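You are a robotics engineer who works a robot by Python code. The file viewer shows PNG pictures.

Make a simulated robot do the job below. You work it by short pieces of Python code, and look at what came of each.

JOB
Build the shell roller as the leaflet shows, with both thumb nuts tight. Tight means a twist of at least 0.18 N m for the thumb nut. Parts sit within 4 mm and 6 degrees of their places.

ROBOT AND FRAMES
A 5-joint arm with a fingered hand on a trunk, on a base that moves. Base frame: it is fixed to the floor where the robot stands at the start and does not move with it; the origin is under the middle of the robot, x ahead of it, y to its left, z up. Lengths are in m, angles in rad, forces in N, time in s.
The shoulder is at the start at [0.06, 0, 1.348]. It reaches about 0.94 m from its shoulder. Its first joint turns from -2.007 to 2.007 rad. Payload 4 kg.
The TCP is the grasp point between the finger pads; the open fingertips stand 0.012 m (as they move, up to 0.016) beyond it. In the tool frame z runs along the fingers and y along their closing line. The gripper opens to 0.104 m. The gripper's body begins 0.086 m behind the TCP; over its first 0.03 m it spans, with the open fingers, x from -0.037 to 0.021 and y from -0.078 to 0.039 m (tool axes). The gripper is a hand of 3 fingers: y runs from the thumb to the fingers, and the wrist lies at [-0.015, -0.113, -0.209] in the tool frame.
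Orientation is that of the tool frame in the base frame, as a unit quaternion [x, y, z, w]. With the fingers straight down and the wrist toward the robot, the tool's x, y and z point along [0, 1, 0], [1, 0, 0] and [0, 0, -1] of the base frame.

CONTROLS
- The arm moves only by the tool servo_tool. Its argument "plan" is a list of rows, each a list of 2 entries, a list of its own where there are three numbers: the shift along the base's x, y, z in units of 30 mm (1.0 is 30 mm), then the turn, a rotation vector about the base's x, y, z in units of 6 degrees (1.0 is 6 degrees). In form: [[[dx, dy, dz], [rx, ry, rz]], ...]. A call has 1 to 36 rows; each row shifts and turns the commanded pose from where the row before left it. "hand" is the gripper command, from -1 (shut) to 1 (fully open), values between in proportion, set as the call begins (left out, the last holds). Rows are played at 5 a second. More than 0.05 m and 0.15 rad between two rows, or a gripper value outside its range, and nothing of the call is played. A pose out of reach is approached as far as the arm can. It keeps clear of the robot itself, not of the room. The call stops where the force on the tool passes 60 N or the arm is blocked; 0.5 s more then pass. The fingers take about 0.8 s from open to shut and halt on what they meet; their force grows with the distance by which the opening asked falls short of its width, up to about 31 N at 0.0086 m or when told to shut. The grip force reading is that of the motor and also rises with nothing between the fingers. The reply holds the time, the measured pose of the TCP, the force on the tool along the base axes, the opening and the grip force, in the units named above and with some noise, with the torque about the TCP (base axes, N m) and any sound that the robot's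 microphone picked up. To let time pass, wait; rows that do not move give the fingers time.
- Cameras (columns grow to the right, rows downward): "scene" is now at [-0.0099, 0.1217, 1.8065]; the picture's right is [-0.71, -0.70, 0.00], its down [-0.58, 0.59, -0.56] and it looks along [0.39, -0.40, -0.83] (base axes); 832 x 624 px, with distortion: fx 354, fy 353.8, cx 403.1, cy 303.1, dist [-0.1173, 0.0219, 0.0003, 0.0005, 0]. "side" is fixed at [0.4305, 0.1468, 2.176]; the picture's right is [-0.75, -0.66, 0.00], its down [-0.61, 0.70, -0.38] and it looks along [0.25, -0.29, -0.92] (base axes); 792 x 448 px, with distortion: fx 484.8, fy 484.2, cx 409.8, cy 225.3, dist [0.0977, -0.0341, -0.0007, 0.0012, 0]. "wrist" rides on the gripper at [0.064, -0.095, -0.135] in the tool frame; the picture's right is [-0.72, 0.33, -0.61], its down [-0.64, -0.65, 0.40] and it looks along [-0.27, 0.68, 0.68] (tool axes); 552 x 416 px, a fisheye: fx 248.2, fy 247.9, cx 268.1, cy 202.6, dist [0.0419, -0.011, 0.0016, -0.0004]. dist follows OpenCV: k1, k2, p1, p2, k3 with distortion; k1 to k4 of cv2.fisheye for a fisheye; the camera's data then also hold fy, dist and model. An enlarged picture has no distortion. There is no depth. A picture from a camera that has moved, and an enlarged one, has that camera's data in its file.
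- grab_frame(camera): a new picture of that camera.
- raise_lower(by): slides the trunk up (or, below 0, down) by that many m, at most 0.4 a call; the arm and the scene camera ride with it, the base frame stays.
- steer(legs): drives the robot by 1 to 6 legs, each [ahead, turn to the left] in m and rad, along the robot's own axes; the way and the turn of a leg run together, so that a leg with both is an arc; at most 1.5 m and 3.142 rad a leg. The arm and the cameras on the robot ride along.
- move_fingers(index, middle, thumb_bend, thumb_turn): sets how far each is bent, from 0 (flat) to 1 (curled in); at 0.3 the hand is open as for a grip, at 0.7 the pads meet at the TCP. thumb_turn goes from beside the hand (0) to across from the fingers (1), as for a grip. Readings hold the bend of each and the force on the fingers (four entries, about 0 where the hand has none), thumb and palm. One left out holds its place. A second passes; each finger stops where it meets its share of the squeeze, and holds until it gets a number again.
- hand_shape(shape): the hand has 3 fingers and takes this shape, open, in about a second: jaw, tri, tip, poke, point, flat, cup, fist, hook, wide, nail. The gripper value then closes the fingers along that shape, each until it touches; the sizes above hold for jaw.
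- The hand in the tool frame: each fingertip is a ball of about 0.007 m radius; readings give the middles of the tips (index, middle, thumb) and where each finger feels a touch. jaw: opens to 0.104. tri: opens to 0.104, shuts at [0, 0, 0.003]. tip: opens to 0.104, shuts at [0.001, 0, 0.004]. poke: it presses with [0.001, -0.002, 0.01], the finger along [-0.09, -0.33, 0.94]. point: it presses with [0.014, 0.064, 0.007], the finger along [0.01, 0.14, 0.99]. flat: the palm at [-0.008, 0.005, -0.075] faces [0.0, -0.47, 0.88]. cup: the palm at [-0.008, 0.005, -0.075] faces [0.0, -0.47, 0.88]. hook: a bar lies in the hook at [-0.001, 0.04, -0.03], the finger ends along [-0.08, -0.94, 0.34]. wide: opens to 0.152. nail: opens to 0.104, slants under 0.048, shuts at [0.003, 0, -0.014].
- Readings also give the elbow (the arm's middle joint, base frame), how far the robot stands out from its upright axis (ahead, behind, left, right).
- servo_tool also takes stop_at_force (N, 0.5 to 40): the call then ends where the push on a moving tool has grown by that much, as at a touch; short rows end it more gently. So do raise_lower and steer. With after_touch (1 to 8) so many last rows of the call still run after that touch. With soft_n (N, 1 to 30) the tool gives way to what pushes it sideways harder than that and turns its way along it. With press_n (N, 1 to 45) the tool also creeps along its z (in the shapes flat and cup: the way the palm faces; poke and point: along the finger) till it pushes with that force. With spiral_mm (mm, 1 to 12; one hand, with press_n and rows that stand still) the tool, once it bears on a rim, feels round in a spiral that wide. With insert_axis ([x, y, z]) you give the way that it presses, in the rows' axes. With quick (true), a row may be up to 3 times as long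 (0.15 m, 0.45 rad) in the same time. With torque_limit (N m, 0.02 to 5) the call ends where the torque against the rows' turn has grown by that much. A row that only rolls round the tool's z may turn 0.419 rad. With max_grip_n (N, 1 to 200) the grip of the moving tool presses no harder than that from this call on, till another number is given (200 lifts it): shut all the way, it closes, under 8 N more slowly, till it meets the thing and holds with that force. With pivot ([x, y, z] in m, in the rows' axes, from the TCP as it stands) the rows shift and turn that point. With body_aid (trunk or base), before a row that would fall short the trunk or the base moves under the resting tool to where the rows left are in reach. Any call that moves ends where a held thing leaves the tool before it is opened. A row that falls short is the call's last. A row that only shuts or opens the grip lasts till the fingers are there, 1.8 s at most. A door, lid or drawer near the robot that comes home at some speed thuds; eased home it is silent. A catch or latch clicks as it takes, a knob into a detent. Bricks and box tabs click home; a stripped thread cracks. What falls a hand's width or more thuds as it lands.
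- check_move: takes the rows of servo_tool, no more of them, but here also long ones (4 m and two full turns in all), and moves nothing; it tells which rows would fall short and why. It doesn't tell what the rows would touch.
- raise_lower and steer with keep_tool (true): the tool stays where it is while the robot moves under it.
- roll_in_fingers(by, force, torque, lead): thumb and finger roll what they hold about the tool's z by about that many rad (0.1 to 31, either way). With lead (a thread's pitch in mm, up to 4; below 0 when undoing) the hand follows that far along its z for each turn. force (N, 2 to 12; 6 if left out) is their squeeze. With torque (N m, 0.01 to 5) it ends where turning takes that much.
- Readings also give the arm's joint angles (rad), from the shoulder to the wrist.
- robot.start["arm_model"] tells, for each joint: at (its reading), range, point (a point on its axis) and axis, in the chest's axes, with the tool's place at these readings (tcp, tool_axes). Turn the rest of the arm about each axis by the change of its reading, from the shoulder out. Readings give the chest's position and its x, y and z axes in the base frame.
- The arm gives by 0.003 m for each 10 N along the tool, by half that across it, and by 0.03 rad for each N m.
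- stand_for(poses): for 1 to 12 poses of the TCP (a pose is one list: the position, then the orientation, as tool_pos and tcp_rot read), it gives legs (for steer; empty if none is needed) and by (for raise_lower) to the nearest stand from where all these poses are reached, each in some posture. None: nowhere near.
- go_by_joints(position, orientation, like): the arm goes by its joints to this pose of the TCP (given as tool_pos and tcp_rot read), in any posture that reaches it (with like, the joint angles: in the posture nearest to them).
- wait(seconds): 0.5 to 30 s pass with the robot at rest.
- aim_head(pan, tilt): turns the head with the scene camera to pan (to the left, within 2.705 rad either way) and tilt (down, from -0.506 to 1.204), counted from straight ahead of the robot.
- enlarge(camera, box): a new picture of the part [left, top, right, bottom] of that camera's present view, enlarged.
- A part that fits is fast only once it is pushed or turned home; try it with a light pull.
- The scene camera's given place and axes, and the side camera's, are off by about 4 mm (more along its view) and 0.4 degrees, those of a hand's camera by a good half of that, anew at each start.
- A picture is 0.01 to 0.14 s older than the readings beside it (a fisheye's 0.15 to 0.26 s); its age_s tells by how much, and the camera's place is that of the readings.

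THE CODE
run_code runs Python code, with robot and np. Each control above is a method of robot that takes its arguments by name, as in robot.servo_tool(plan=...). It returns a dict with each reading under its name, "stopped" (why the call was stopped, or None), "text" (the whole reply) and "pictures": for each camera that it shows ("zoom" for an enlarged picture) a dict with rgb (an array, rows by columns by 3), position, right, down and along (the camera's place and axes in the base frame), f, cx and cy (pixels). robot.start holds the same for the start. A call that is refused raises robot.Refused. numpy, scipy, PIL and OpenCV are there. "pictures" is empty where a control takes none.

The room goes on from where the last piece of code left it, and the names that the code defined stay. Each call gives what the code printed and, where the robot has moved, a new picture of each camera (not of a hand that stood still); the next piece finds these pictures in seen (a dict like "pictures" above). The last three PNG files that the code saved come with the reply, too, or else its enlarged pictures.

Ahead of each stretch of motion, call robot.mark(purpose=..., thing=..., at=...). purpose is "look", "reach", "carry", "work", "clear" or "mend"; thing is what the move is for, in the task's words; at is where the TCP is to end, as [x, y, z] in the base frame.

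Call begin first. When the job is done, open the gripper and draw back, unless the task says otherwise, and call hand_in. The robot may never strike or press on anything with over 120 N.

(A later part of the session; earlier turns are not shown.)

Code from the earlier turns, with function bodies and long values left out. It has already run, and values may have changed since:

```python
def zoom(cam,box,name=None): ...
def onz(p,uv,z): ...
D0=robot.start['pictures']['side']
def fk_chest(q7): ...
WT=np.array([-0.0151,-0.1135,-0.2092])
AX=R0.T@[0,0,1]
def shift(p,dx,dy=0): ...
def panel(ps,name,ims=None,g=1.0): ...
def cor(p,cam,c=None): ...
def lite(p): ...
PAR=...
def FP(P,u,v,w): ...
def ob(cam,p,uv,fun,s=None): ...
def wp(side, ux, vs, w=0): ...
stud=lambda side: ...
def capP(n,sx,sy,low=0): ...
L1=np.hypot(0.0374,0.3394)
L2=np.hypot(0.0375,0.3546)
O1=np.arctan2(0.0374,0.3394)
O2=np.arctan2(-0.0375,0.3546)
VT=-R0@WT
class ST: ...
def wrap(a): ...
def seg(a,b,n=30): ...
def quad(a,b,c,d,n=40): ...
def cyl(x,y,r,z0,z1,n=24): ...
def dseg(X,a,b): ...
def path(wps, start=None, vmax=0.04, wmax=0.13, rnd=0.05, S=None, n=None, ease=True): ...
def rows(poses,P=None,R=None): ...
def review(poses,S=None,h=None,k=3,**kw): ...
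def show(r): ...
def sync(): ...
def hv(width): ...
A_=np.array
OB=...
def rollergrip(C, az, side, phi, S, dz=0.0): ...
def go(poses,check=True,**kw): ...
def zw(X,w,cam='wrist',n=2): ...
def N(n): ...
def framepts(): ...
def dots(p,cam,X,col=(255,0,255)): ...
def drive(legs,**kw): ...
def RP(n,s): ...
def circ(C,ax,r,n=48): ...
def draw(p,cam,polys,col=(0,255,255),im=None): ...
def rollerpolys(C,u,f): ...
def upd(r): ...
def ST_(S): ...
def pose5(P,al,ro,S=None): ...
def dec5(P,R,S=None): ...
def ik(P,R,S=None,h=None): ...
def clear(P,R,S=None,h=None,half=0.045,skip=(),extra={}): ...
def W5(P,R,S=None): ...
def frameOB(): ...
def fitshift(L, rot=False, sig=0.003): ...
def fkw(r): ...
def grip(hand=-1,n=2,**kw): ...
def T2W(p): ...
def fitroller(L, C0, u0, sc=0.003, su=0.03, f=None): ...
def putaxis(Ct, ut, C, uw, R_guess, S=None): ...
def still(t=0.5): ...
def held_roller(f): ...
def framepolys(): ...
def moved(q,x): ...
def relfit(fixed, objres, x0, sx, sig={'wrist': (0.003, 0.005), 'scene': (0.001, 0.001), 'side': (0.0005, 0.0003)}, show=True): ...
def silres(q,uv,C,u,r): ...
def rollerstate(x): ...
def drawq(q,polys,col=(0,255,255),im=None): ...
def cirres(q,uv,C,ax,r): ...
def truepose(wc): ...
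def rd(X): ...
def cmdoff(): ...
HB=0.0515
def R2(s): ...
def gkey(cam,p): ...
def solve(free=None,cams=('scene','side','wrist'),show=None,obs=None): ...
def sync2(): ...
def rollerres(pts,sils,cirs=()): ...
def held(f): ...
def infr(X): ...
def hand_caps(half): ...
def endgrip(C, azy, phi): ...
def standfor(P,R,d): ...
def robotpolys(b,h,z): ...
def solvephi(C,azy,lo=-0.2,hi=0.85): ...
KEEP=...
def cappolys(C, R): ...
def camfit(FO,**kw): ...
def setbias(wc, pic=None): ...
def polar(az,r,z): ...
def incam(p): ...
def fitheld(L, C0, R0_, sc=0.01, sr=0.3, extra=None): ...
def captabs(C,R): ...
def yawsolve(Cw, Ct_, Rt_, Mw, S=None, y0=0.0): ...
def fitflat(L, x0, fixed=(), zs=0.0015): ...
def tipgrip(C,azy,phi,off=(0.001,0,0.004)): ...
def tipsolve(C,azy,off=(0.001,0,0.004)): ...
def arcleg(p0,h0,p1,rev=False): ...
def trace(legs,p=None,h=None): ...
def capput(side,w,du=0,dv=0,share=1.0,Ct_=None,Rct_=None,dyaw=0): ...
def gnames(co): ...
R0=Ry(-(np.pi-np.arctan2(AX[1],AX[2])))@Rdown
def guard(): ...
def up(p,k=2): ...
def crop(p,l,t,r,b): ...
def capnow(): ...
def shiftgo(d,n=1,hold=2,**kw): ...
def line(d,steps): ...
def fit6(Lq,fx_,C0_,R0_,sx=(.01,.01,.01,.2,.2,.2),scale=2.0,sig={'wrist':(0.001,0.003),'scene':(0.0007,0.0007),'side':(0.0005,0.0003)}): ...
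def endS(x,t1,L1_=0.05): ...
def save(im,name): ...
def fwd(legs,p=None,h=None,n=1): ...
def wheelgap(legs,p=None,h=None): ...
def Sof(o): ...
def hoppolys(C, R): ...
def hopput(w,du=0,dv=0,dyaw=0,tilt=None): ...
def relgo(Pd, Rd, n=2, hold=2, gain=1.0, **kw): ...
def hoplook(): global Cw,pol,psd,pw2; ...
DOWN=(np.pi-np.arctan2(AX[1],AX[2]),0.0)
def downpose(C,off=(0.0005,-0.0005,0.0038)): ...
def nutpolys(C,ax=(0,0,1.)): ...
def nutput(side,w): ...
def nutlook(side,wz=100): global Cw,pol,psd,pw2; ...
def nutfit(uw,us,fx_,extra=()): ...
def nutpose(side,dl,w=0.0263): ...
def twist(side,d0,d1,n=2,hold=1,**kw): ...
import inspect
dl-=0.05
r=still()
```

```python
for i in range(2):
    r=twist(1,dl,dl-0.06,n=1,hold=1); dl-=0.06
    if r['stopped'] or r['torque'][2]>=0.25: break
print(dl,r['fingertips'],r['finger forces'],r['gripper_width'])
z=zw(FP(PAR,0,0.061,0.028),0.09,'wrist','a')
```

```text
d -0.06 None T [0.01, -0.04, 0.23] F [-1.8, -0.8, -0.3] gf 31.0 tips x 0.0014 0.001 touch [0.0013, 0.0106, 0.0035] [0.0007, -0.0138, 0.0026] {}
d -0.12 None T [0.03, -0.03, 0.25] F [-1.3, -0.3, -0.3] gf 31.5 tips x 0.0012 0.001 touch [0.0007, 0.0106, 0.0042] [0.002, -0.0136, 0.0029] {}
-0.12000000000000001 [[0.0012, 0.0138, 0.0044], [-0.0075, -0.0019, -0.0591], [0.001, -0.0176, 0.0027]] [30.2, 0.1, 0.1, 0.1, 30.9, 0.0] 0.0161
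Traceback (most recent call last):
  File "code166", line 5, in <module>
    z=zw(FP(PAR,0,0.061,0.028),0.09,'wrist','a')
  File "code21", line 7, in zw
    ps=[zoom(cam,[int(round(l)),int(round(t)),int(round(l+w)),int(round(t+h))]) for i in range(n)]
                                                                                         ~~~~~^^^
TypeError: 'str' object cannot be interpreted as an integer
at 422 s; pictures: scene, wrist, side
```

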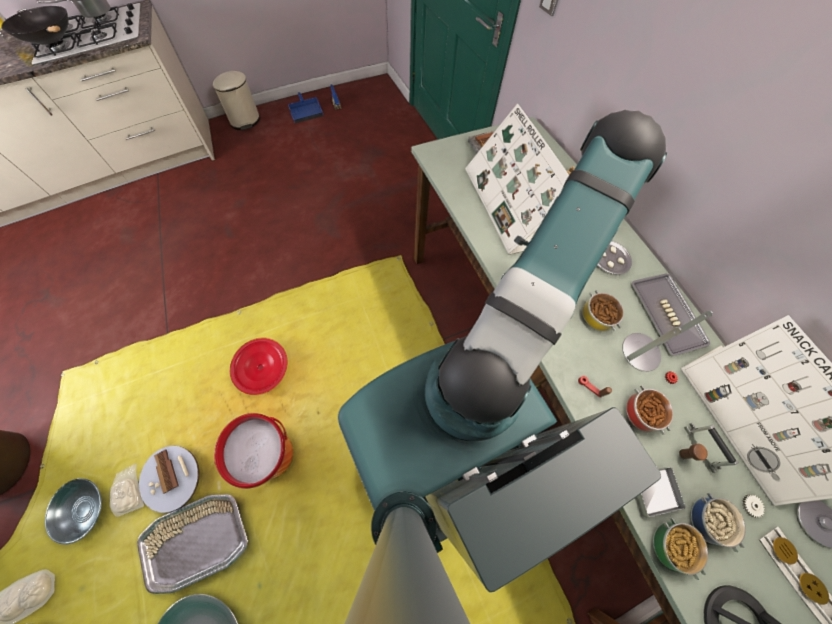

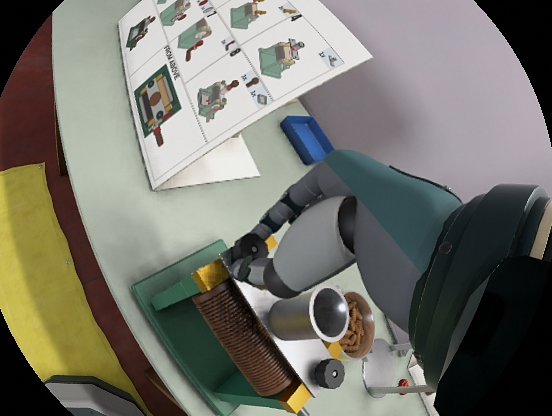

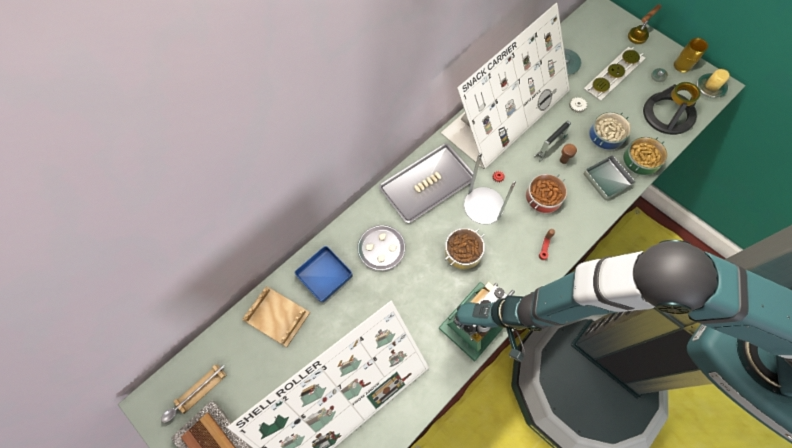

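```python
print(OB); print('AX',AX,'WT',WT,'VT',VT,'L',L1,L2,O1,O2,D0); print(R0); print(np.array(HB).shape if not isinstance(HB,dict) else HB.keys()); print(PAR); print(list(KEEP.keys()))
print(robot.start['arm_model'])
```

```text
,  0.9454],
       [ 0.4458, -0.1301,  0.9454],
       [ 0.4462, -0.1199,  0.9454],
       [ 0.4466, -0.1097,  0.9454],
       [ 0.4614, -0.2534,  0.9454],
       [ 0.4617, -0.2431,  0.9454],
       [ 0.4621, -0.2329,  0.9454],
       [ 0.4625, -0.2227,  0.9454],
       [ 0.4628, -0.2125,  0.9454],
       [ 0.4632, -0.2023,  0.9454],
       [ 0.4636, -0.1921,  0.9454],
       [ 0.464 , -0.1819,  0.9454],
       [ 0.4643, -0.1717,  0.9454],
       [ 0.4647, -0.1615,  0.9454],
       [ 0.4651, -0.1513,  0.9454],
       [ 0.4655, -0.1411,  0.9454],
       [ 0.4658, -0.1309,  0.9454],
       [ 0.4662, -0.1207,  0.9454],
       [ 0.4666, -0.1105,  0.9454],
       [ 0.4813, -0.2541,  0.9454],
       [ 0.4817, -0.2439,  0.9454],
       [ 0.4821, -0.2337,  0.9454],
       [ 0.4825, -0.2235,  0.9454],
       [ 0.4828, -0.2133,  0.9454],
       [ 0.4832, -0.203 ,  0.9454],
       [ 0.4836, -0.1928,  0.9454],
       [ 0.484 , -0.1826,  0.9454],
       [ 0.4843, -0.1724,  0.9454],
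       [ 0.4847, -0.1622,  0.9454],
       [ 0.4851, -0.152 ,  0.9454],
       [ 0.4854, -0.1418,  0.9454],
       [ 0.4858, -0.1316,  0.9454],
       [ 0.4862, -0.1214,  0.9454],
       [ 0.4866, -0.1112,  0.9454]]), 'nuts': array([[ 0.4617, -0.2299,  0.9519],
       [ 0.4552, -0.2316,  0.9519],
       [ 0.4505, -0.2364,  0.9519],
       [ 0.4487, -0.2429,  0.9519],
       [ 0.4505, -0.2494,  0.9519],
       [ 0.4552, -0.2541,  0.9519],
       [ 0.4617, -0.2559,  0.9519],
       [ 0.4682, -0.2541,  0.9519],
       [ 0.473 , -0.2494,  0.9519],
       [ 0.4747, -0.2429,  0.9519],
       [ 0.473 , -0.2364,  0.9519],
       [ 0.4682, -0.2316,  0.9519],
       [ 0.4617, -0.2299,  0.9519],
       [ 0.4617, -0.2299,  0.9609],
       [ 0.4552, -0.2316,  0.9609],
       [ 0.4505, -0.2364,  0.9609],
       [ 0.4487, -0.2429,  0.9609],
       [ 0.4505, -0.2494,  0.9609],
       [ 0.4552, -0.2541,  0.9609],
       [ 0.4617, -0.2559,  0.9609],
       [ 0.4682, -0.2541,  0.9609],
       [ 0.473 , -0.2494,  0.9609],
       [ 0.4747, -0.2429,  0.9609],
       [ 0.473 , -0.2364,  0.9609],
       [ 0.4682, -0.2316,  0.9609],
       [ 0.4617, -0.2299,  0.9609]])}
AX [0.     0.6018 0.7986] WT [-0.0151 -0.1135 -0.2092] VT [0.0353 0.0151 0.2354] L 0.34145441862714265 0.35657735486146624 0.10975165867886783 -0.10536134947268601 {'position': array([0.4305, 0.1468, 2.176 ]), 'right': array([-0.7529, -0.6581,  0.    ]), 'down': array([-0.6076,  0.6952, -0.3841]), 'along': array([ 0.2528, -0.2892, -0.9233]), 'f': 484.8, 'cx': 409.8, 'cy': 225.3, 'fy': 484.2, 'dist': array([ 0.0977, -0.0341, -0.0007,  0.0012,  0.    ]), 'model': 'radial', 'age_s': 0.049, 'rgb': array([[[198, 180, 185],
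        [197, 180, 186],
        [197, 181, 187],
        ...,
        [ 45, 109,  93],
        [ 44, 108,  92],
        [ 44, 106,  91]],

       [[198, 181, 186],
        [198, 181, 186],
        [199, 183, 188],
        ...,
        [ 46, 109,  92],
        [ 46, 109,  92],
        [ 45, 107,  92]],

       [[195, 179, 183],
        [197, 181, 185],
        [197, 181, 186],
        ...,
        [ 47, 109,  93],
        [ 47, 109,  93],
        [ 46, 107,  91]],

       ...,

       [[173, 162, 167],
        [173, 162, 168],
        [171, 161, 167],
        ...,
        [195, 185,  81],
        [195, 186,  80],
        [196, 187,  81]],

       [[171, 159, 165],
        [172, 161, 167],
        [171, 161, 167],
        ...,
        [194, 184,  79],
        [192, 183,  76],
        [193, 183,  77]],

       [[171, 160, 166],
        [171, 161, 167],
        [172, 162, 167],
        ...,
        [193, 184,  78],
        [192, 183,  76],
        [194, 185,  78]]], shape=(448, 792, 3), dtype=uint8)}
[[ 0.     -0.7986  0.6018]
 [ 1.      0.      0.    ]
 [ 0.      0.6018  0.7986]]
()
{'fx': np.float64(0.4639636259138133), 'fy': np.float64(-0.18190319382001233), 'fz': np.float64(0.929934471381574), 'fa': np.float64(-0.03642789159857633), 'Ys': np.float64(0.061005801892083225), 'T': np.float64(0.006672519424949685), 'Xo': np.float64(0.03972181945812844), 'Xa': np.float64(0.028970417134592325), 'Xb': np.float64(0.01413480726529203), 'Hs': np.float64(0.030102068721462306), 'Dp': np.float64(0.021501280872060956), 'Xc': np.float64(0.027169982063483276), 'Xd': np.float64(0.015810449107274378), 'zt': np.float64(0.8175996073684525), 'Bx': np.float64(0.065), 'By': np.float64(0.09), 'Hb': np.float64(0.11), 'cap1.x': np.float64(0.4262864329032558), 'cap1.y': np.float64(-0.6050029116635465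), 'cap1.a': np.float64(0.31090792162374026), 'cap2.x': np.float64(0.7045199969239838), 'cap2.y': np.float64(-0.6666967140936868), 'cap2.a': np.float64(0.06960170522490931), 'Hc': np.float64(0.022599607369068655), 'Lc': np.float64(0.03975181248378407), 'Wc': np.float64(0.007740710730047406), 'Tc': np.float64(0.011834138349582538), 'rg.x': np.float64(0.6920316342767101), 'rg.y': np.float64(-0.5837016534277698), 'rg.z': np.float64(0.8321798735616788), 'ck.x': np.float64(0.4356231025602485), 'ck.y': np.float64(-0.45782865012722407), 'ck.z': np.float64(0.8344944888522602), 'ckh.x': np.float64(0.4586960084533578), 'ckh.y': np.float64(-0.5127437047131279), 'ckh.z': np.float64(0.8732596197923587), 'lTL.x': np.float64(0.7126895380536513), 'lTL.y': np.float64(0.3853634252567315), 'lTL.z': np.float64(1.0842800262569146), 'lTR.x': np.float64(0.6314274836647474), 'lTR.y': np.float64(-0.02510337665225313), 'lTR.z': np.float64(1.0843180728785724), 'lBR.x': np.float64(0.4842507216629902), 'lBR.y': np.float64(0.004205249054407556), 'lBR.z': np.float64(0.8255306093247337), 'nut2.x': np.float64(0.4435391533021626), 'nut2.y': np.float64(0.05770385966294451), 'nut2.z': np.float64(0.833829225767355), 'nut1.x': np.float64(0.6068787569889192), 'nut1.y': np.float64(-0.07888358139476752), 'nut1.z': np.float64(0.8338584008678209), 'rp.x': np.float64(0.891990471408862), 'rp.y': np.float64(0.1973919990352845), 'rr.x': np.float64(0.9035017661558613), 'rr.y': np.float64(0.1364223395154533), 'rl.z': np.float64(0.8494554695435556), 'rl.a': np.float64(0.1843498978458378), 'rl.k': np.float64(0.07094329585299906), 'rl.f1': np.float64(0.08738438375771033), 'rl.f2': np.float64(0.10389353444141003), 'cr1.x': np.float64(0.9607797865763741), 'cr1.y': np.float64(0.2348419042995751), 'cr1.z': np.float64(0.8228545906761473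), 'cr2.x': np.float64(0.8335760690225346), 'cr2.y': np.float64(0.09992290361482797), 'cr2.z': np.float64(0.8228368705721134), 'hph2.x': np.float64(0.9537441336884754), 'hph2.y': np.float64(0.2910234674201028), 'hph2.z': np.float64(0.8212987771507415), 'hpc1.x': np.float64(0.9328155184781538), 'hpc1.y': np.float64(0.28164855966791713), 'hpc1.z': np.float64(0.821239993742295), 'hpc2.x': np.float64(0.9718805815556778), 'hpc2.y': np.float64(0.2784237514308036), 'hpc2.z': np.float64(0.8212194453921249), 'hph1.x': np.float64(0.9630656727844035), 'hph1.y': np.float64(0.4127195150338553), 'hph1.z': np.float64(0.8213400189251264), 'hpt.x': np.float64(0.9583616210971109), 'hpt.y': np.float64(0.3519014938402873), 'hpt.z': np.float64(0.8683009728764945), 'r2.x': np.float64(0.9047726503035407), 'r2.y': np.float64(0.13531176193448963), 'r2.a': np.float64(0.18031840841078534)}
['tray_w', 'tray_s', 'wg_w', 'wg_s', 'pl_w', 'pl_s', 'pl2', 'wg2', 'tr2', 'ck2', 'rg2']
{'at': [1.16745, 1.04493, 0.0, 2.54033, 0.0, -1.58842, 0.04381], 'range': [[-1.95477, 1.95477], [-0.31416, 2.70526], [0.0, 0.0], [0.03491, 2.56563], [0.0, 0.0], [-2.00713, 2.00713], [-3.00197, 3.00197]], 'point': [[0.06, 0.0001, -0.1019], [0.06, 0.0001, -0.0019], [0.0946, -0.0809, 0.0492], [0.1826, -0.2871, 0.1361], [0.1767, -0.2734, 0.0176], [0.1361, -0.1782, -0.2003], [0.1611, -0.2368, -0.2292]], 'axis': [[0.0, 0.0, -1.0], [0.9197, 0.3925, 0.0], [0.0, 0.0, 0.0], [0.9197, 0.3925, 0.0], [0.0, 0.0, 0.0], [0.9197, 0.3925, 0.0], [0.3574, -0.8375, -0.4132]], 'slides': [False, False, False, False, False, False, False], 'tcp': [0.2299, -0.3557, -0.329], 'tool_axes': [[0.9259, 0.3756, 0.0398], [0.3125, -0.821, 0.4779], [0.2121, -0.43, -0.8775]]}
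at 422 s; pictures: none, as the robot has not moved
```

```python
print({k:(np.round(np.min(v,0),3).tolist(),np.round(np.max(v,0),3).tolist()) for k,v in OB.items()})
print('dec5',dec5(ST.P,ST.R)); print('ik',ik(ST.P,ST.R)); print('clear',clear(ST.P,ST.R)); print('DOWN',DOWN)
print('HB',type(HB),HB if np.isscalar(HB) else '')
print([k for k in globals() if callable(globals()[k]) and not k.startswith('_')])
import os; print([f for f in os.listdir('.') if f.endswith('png')][:80])
```

```text
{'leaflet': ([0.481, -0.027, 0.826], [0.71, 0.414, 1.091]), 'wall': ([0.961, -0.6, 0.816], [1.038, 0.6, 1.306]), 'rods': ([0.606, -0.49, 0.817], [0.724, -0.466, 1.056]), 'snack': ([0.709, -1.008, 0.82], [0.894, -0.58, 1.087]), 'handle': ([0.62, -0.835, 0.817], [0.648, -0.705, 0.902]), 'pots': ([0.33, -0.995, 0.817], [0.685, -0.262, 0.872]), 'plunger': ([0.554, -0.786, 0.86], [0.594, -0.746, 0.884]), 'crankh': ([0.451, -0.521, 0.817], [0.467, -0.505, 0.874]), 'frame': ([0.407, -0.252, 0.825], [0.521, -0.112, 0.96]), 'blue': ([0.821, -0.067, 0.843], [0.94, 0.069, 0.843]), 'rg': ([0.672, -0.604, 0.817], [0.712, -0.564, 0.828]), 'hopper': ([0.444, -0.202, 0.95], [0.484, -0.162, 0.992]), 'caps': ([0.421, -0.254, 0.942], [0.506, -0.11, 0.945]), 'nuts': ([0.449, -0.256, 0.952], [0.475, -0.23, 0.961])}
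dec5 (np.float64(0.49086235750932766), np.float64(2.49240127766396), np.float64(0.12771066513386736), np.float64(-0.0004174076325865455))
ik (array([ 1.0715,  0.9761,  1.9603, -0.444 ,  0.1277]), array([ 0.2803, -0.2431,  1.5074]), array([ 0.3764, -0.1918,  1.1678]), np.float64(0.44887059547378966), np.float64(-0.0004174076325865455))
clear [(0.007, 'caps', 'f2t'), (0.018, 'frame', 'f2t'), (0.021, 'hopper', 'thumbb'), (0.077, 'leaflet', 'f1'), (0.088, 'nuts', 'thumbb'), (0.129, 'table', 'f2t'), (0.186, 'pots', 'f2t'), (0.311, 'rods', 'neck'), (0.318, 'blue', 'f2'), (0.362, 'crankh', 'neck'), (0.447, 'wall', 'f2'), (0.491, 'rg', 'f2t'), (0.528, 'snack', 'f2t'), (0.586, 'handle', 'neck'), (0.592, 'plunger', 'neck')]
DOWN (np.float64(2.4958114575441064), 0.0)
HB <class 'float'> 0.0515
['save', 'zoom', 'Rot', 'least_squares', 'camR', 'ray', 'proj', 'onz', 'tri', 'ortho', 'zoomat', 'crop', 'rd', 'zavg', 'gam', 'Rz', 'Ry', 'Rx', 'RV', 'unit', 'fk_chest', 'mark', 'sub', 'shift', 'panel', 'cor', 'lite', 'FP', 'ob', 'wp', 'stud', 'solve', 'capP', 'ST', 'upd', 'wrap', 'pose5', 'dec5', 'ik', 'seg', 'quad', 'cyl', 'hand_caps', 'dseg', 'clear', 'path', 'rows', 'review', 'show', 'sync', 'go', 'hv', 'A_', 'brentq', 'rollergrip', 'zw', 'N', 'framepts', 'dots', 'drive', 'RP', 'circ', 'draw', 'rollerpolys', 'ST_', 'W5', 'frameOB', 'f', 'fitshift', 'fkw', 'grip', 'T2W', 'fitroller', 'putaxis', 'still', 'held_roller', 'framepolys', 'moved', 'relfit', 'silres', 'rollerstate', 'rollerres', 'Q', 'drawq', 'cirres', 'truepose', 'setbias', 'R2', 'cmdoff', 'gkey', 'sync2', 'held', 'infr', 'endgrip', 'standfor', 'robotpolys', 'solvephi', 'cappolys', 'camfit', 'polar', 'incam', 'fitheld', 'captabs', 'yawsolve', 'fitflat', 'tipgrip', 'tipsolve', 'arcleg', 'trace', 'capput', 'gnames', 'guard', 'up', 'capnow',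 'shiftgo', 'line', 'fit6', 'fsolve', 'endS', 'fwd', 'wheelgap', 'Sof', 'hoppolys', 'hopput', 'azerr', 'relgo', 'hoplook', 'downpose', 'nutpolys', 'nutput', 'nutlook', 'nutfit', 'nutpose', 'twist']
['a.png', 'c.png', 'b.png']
at 422 s; pictures: none, as the robot has not moved
```

```python
def zavg2(cam,box,n=3):
    ps=[zoom(cam,box) for i in range(n)]
    p=dict(ps[0]); p['rgb']=np.mean([q['rgb'] for q in ps],axis=0).round().astype(np.uint8); return p
a=zavg2('wrist',[120,50,240,170]); b=zavg2('wrist',[175,0,315,130])
from PIL import Image
save(np.rot90(up(a,2)['rgb'],1).copy() if isinstance(up(a,2),dict) else a['rgb'],'a.png'); save(np.rot90(up(b,2)['rgb'],1).copy(),'b.png')
c=zavg2('side',[270,290,440,440]); save(up(c,2)['rgb'],'c.png')
```

```text
at 422 s; pictures: a.png, b.png, c.png
```

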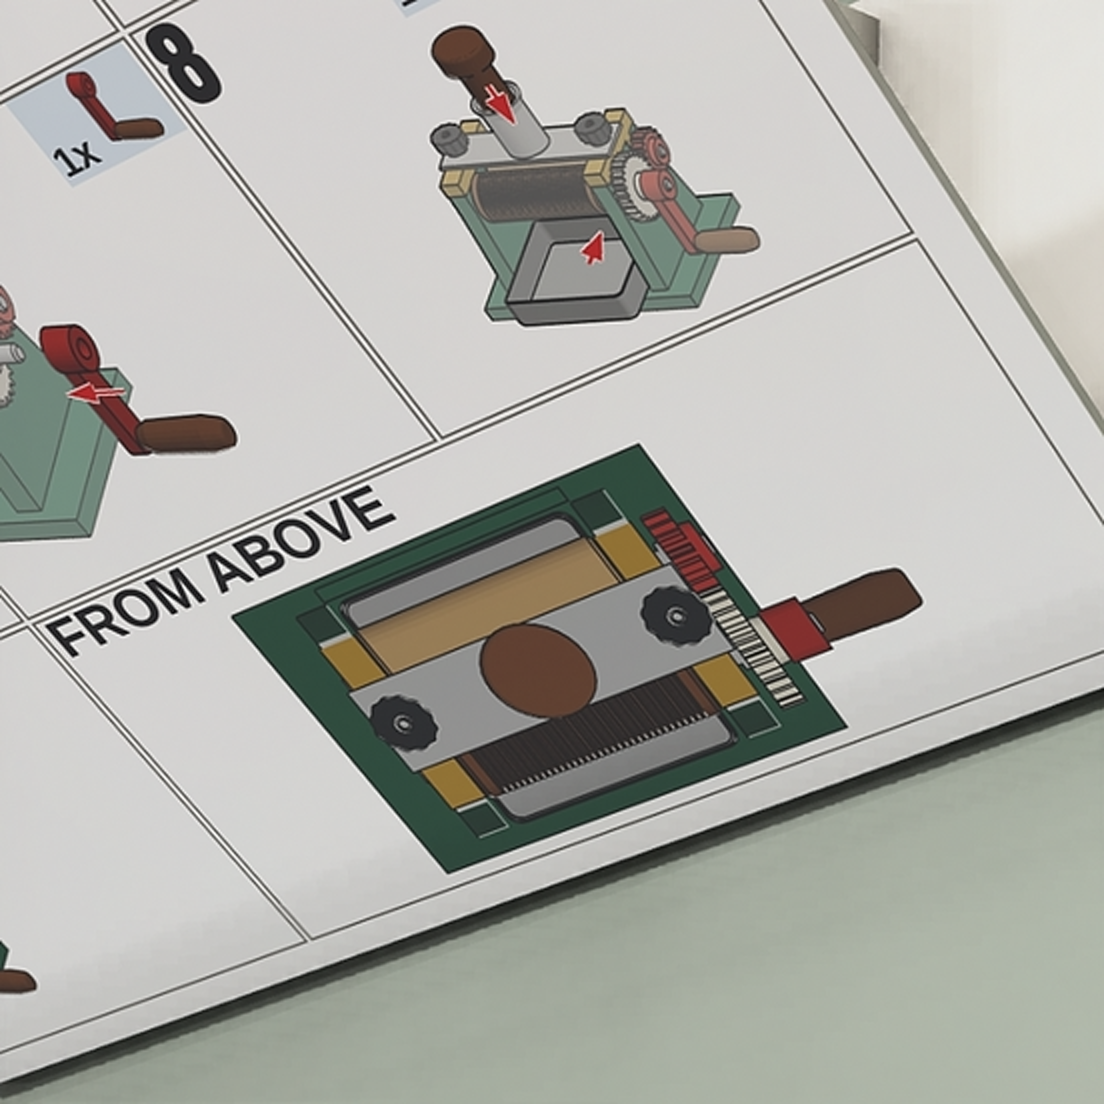

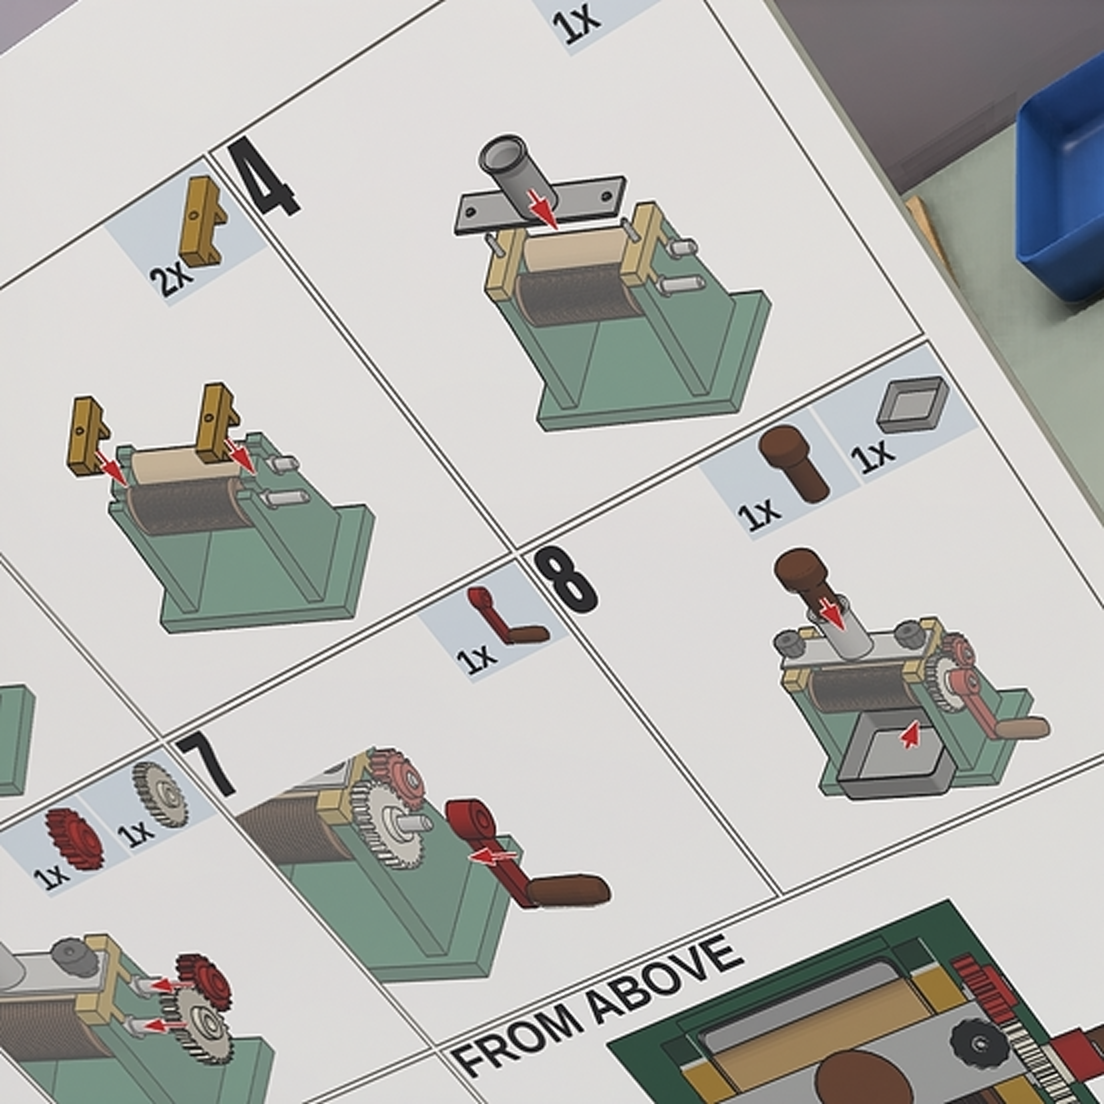

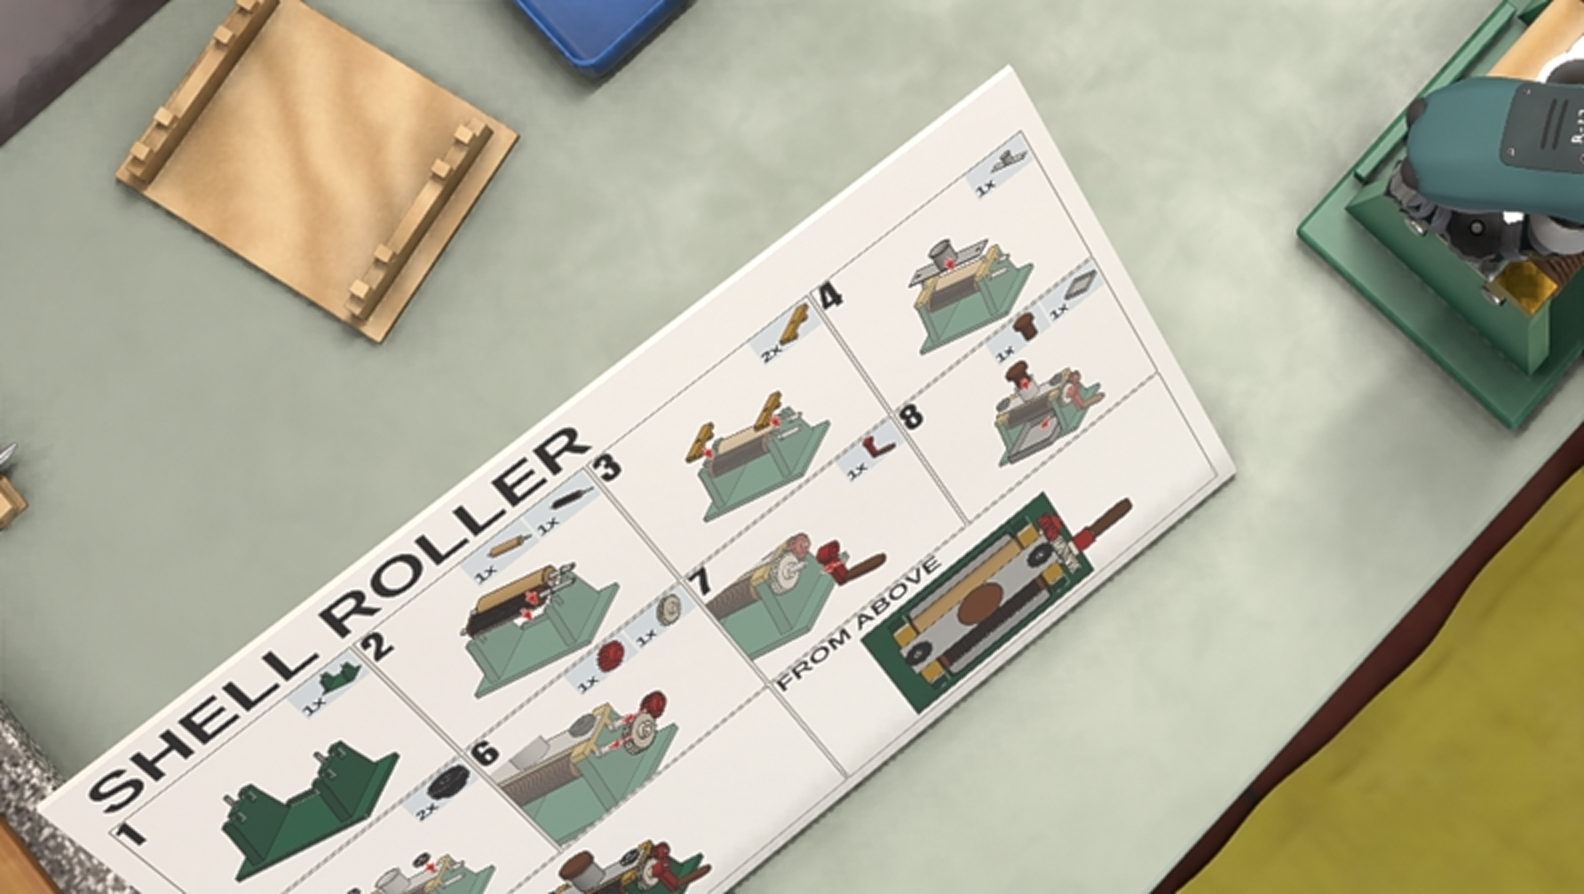

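```python
ims=[KEEP[k]['rgb'] for k in ['rg2','wg2','ck2','wg_w','pl2','tr2']]
print([i.shape for i in ims])
import cv2
def grid(ims,nc=3,s=620):
    ims=[cv2.resize(i,(s,int(s*i.shape[0]/i.shape[1])),interpolation=cv2.INTER_CUBIC) for i in ims]
    h=max(i.shape[0] for i in ims); out=np.zeros((h*((len(ims)+nc-1)//nc),s*nc,3),np.uint8)
    for k,i in enumerate(ims): out[(k//nc)*h:(k//nc)*h+i.shape[0],(k%nc)*s:(k%nc+1)*s]=i
    return out
save(grid(ims),'a.png')
zs=[zw(A_(X),w,'side',3) for X,w in [((0.692,-0.5837,0.83),50),((0.657,-0.962,0.83),50),((0.445,-0.48,0.84),70),((0.574,-0.766,0.85),60),((0.437,-0.79,0.83),90),((0.464,-0.26,0.91),80)]]
save(grid([z['rgb'] for z in zs],2,900),'b.png')
zs2=[zw(A_(X),w,'scene',3) for X,w in [((0.692,-0.5837,0.83),50),((0.657,-0.962,0.83),50),((0.445,-0.48,0.84),70),((0.574,-0.766,0.85),60),((0.437,-0.79,0.83),90)]]
save(grid([z['rgb'] for z in zs2],3,620),'c.png')
```

```text
[(552, 552, 3), (552, 552, 3), (552, 552, 3), (552, 552, 3), (552, 552, 3), (552, 552, 3)]
at 422 s; pictures: a.png, b.png, c.png
```

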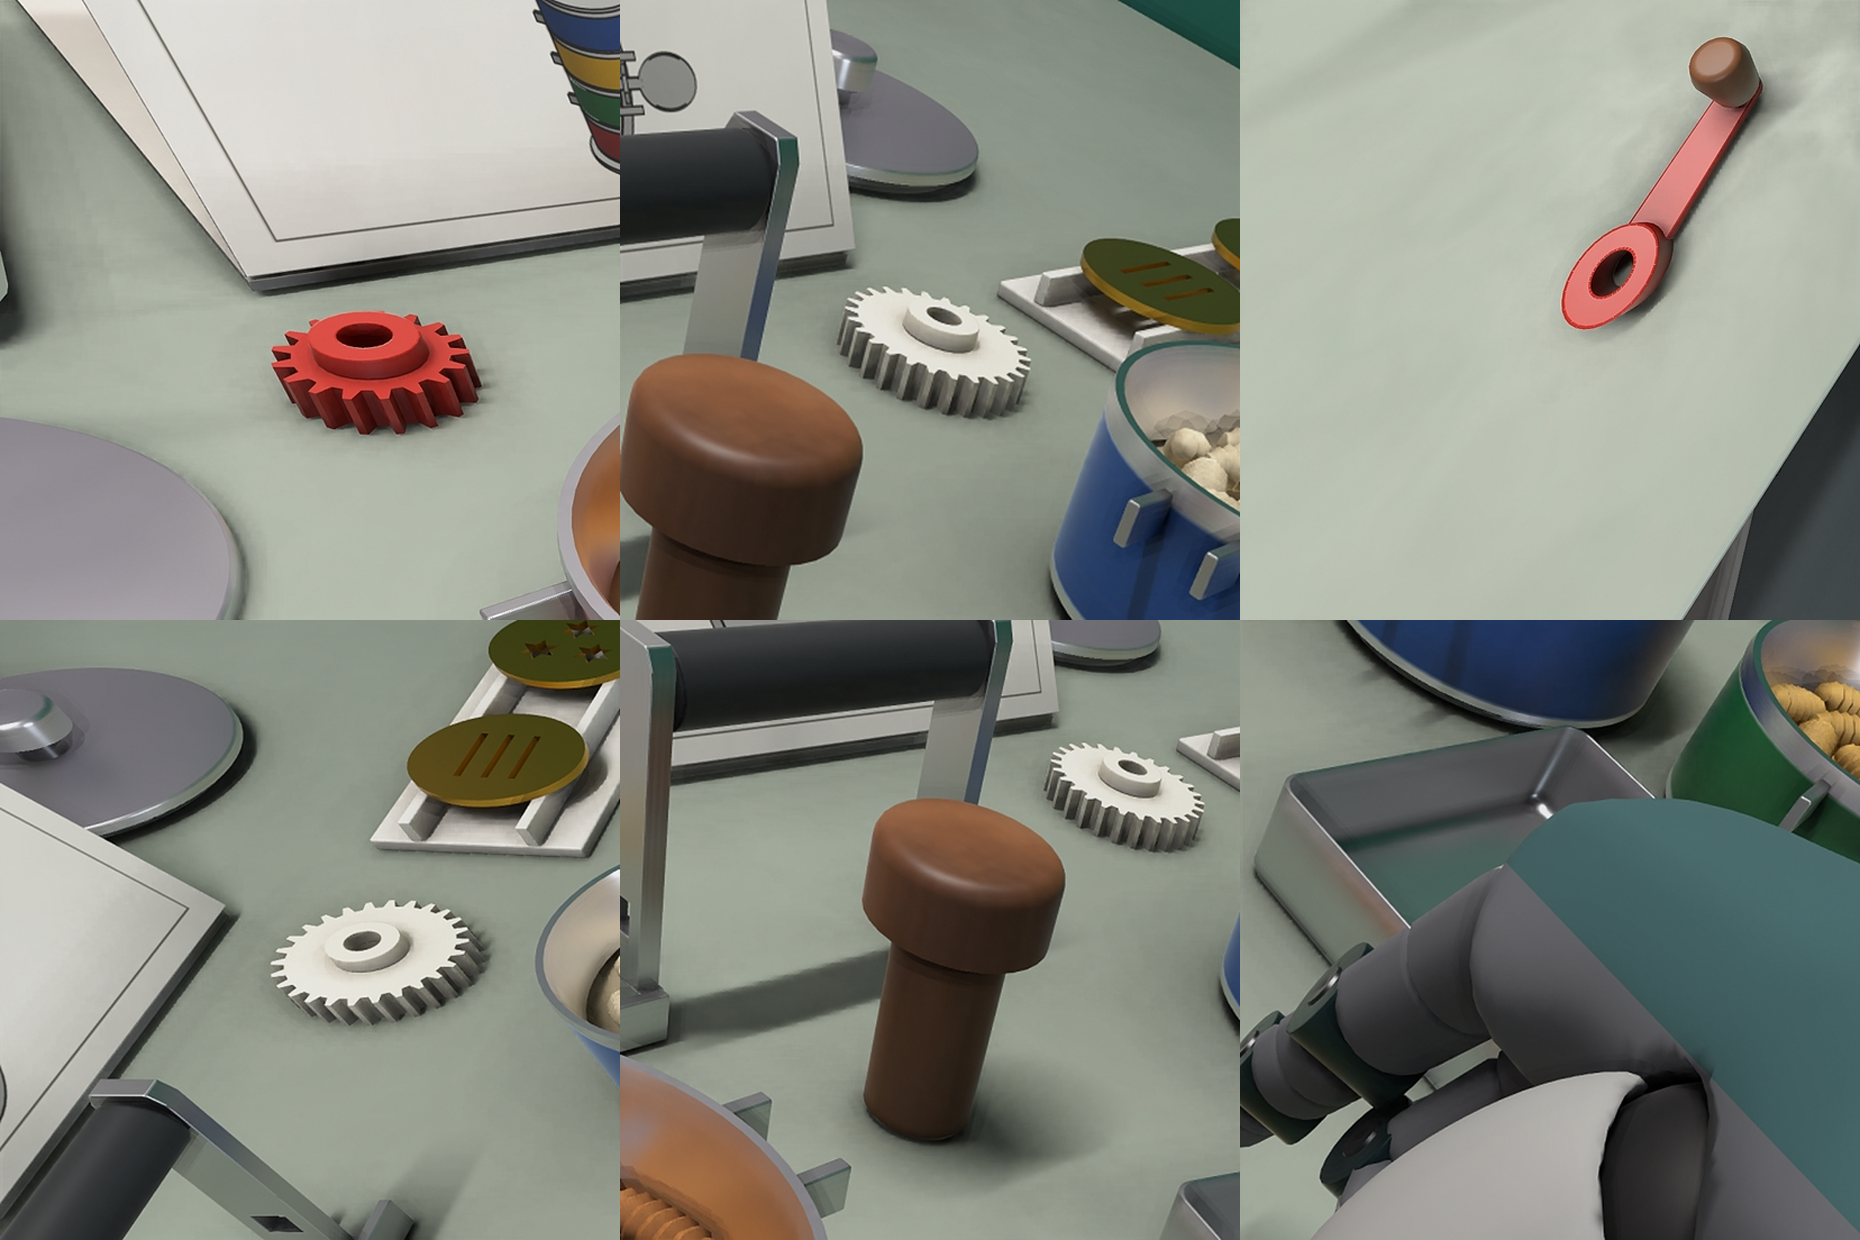

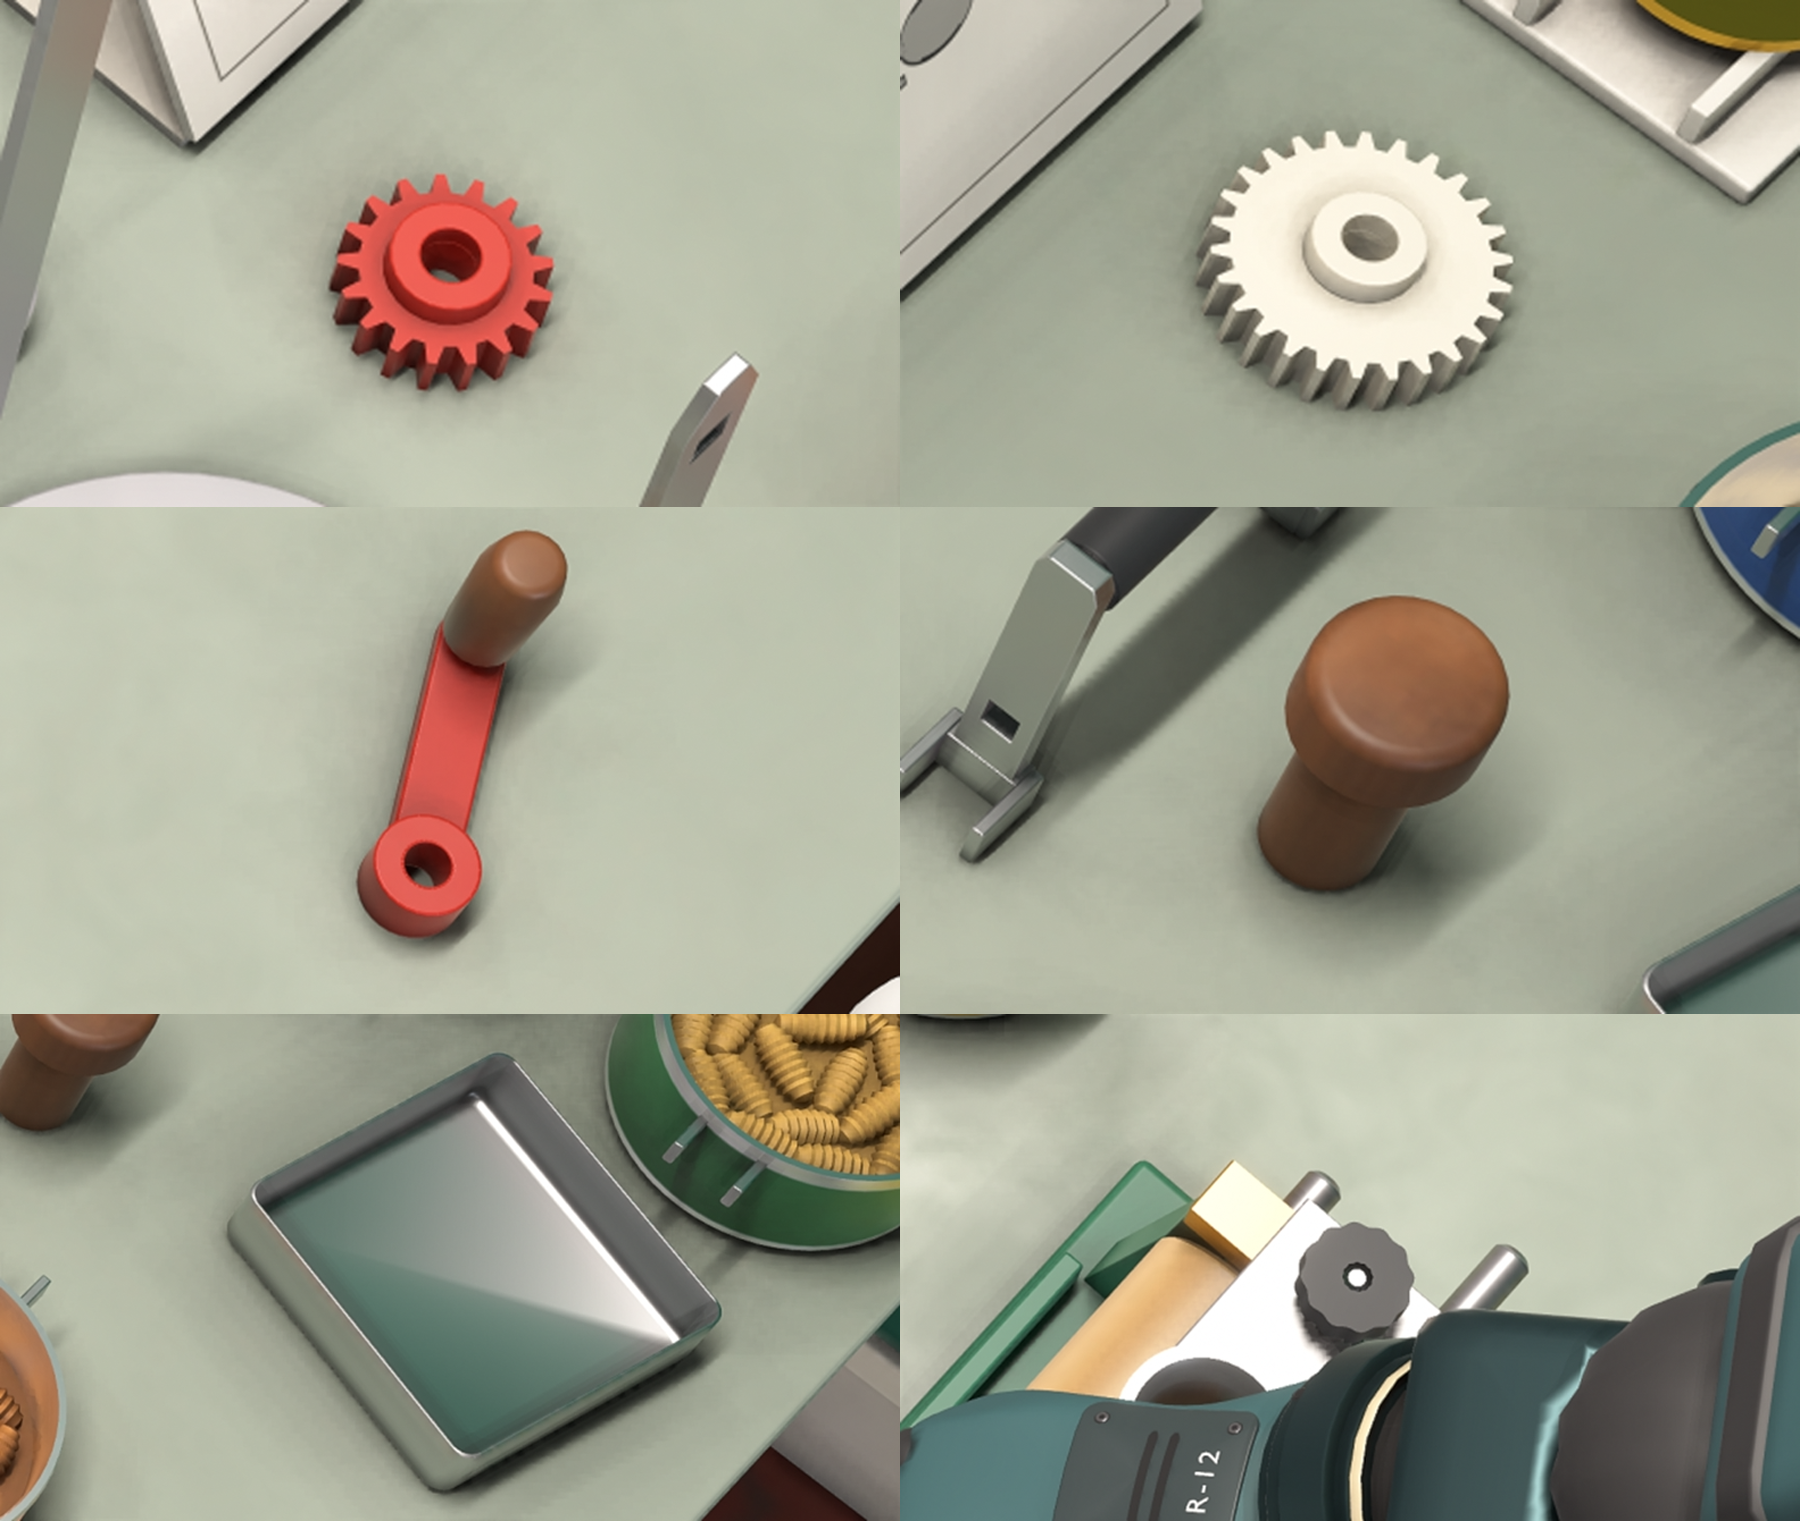

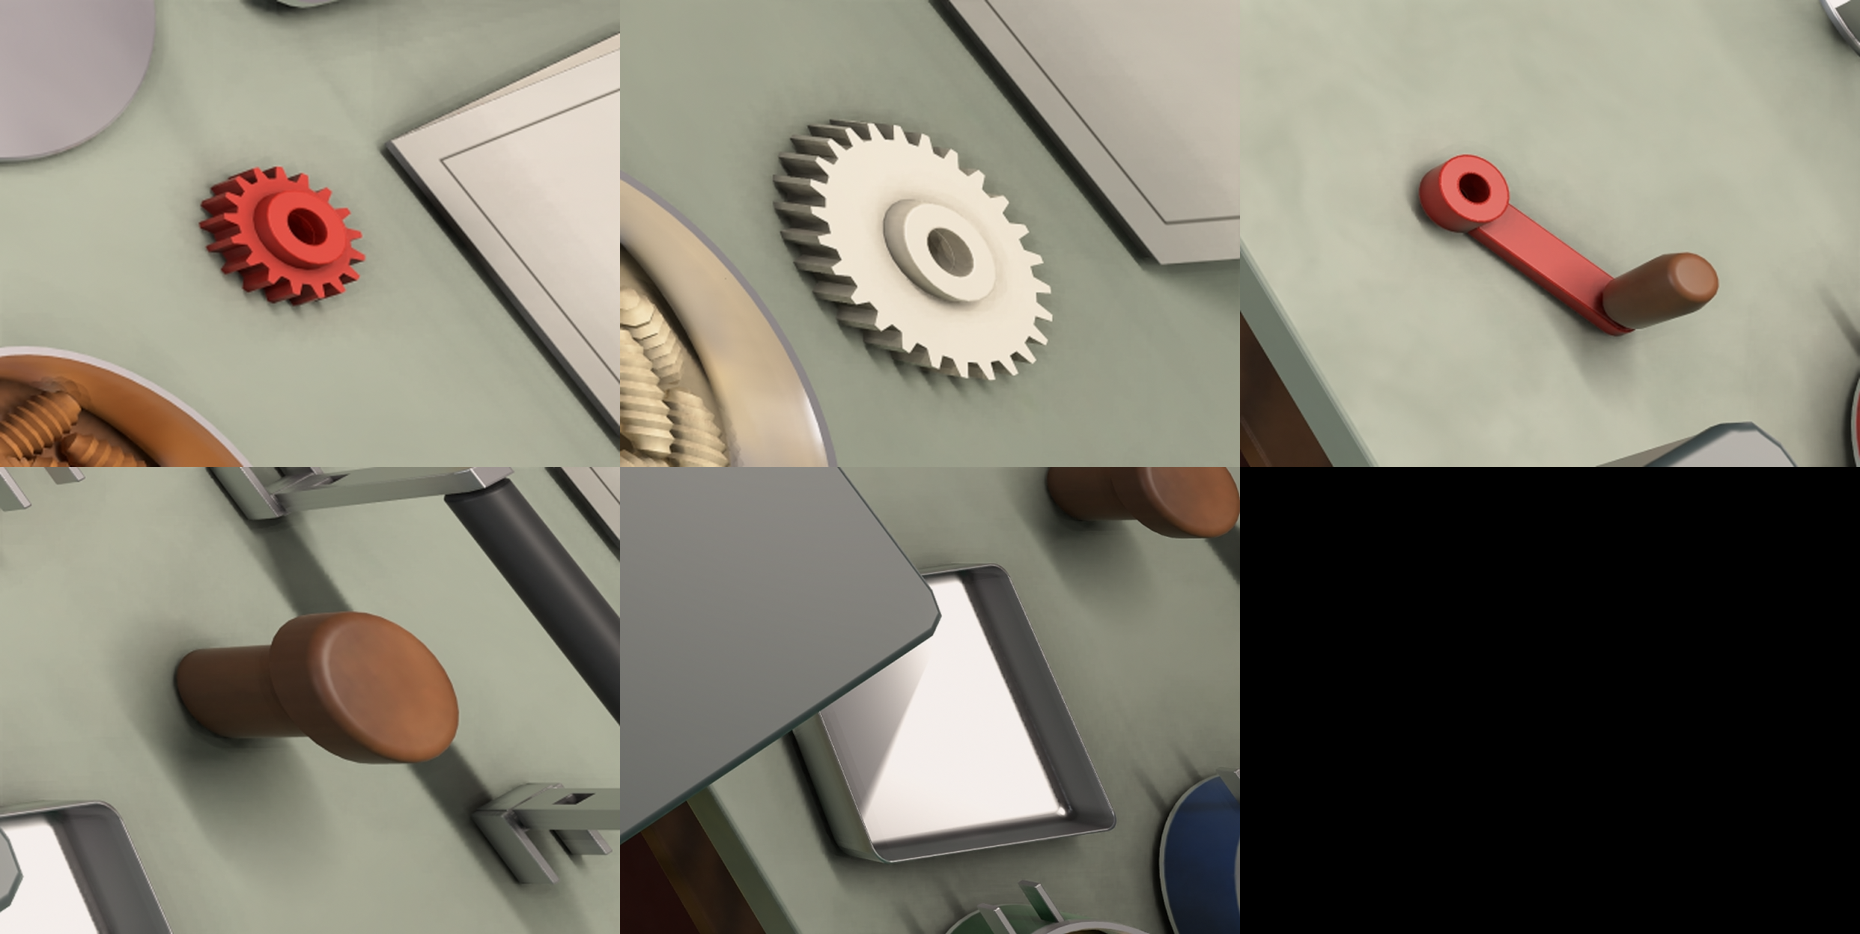

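```python
ZS=dict(rg=zs[0],wg=zs[1],ck=zs[2],pl=zs[3],tr=zs[4]); ZC=dict(rg=zs2[0],wg=zs2[1],ck=zs2[2],pl=zs2[3],tr=zs2[4])
print(zs[0]['rgb'].shape,zs2[0]['rgb'].shape)
ks=900/792; kc=620/832
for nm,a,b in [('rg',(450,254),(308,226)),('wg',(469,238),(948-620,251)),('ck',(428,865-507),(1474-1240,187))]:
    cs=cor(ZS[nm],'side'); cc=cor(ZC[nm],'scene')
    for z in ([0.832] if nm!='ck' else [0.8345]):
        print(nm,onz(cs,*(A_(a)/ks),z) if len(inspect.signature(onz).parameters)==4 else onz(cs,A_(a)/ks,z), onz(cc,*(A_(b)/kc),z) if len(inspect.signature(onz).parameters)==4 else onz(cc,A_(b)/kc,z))
```

```text
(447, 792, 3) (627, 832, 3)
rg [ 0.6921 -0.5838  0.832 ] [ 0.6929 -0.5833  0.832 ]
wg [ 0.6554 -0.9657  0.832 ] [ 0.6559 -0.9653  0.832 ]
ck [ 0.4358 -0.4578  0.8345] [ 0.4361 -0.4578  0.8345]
at 422 s; pictures: none, as the robot has not moved
```

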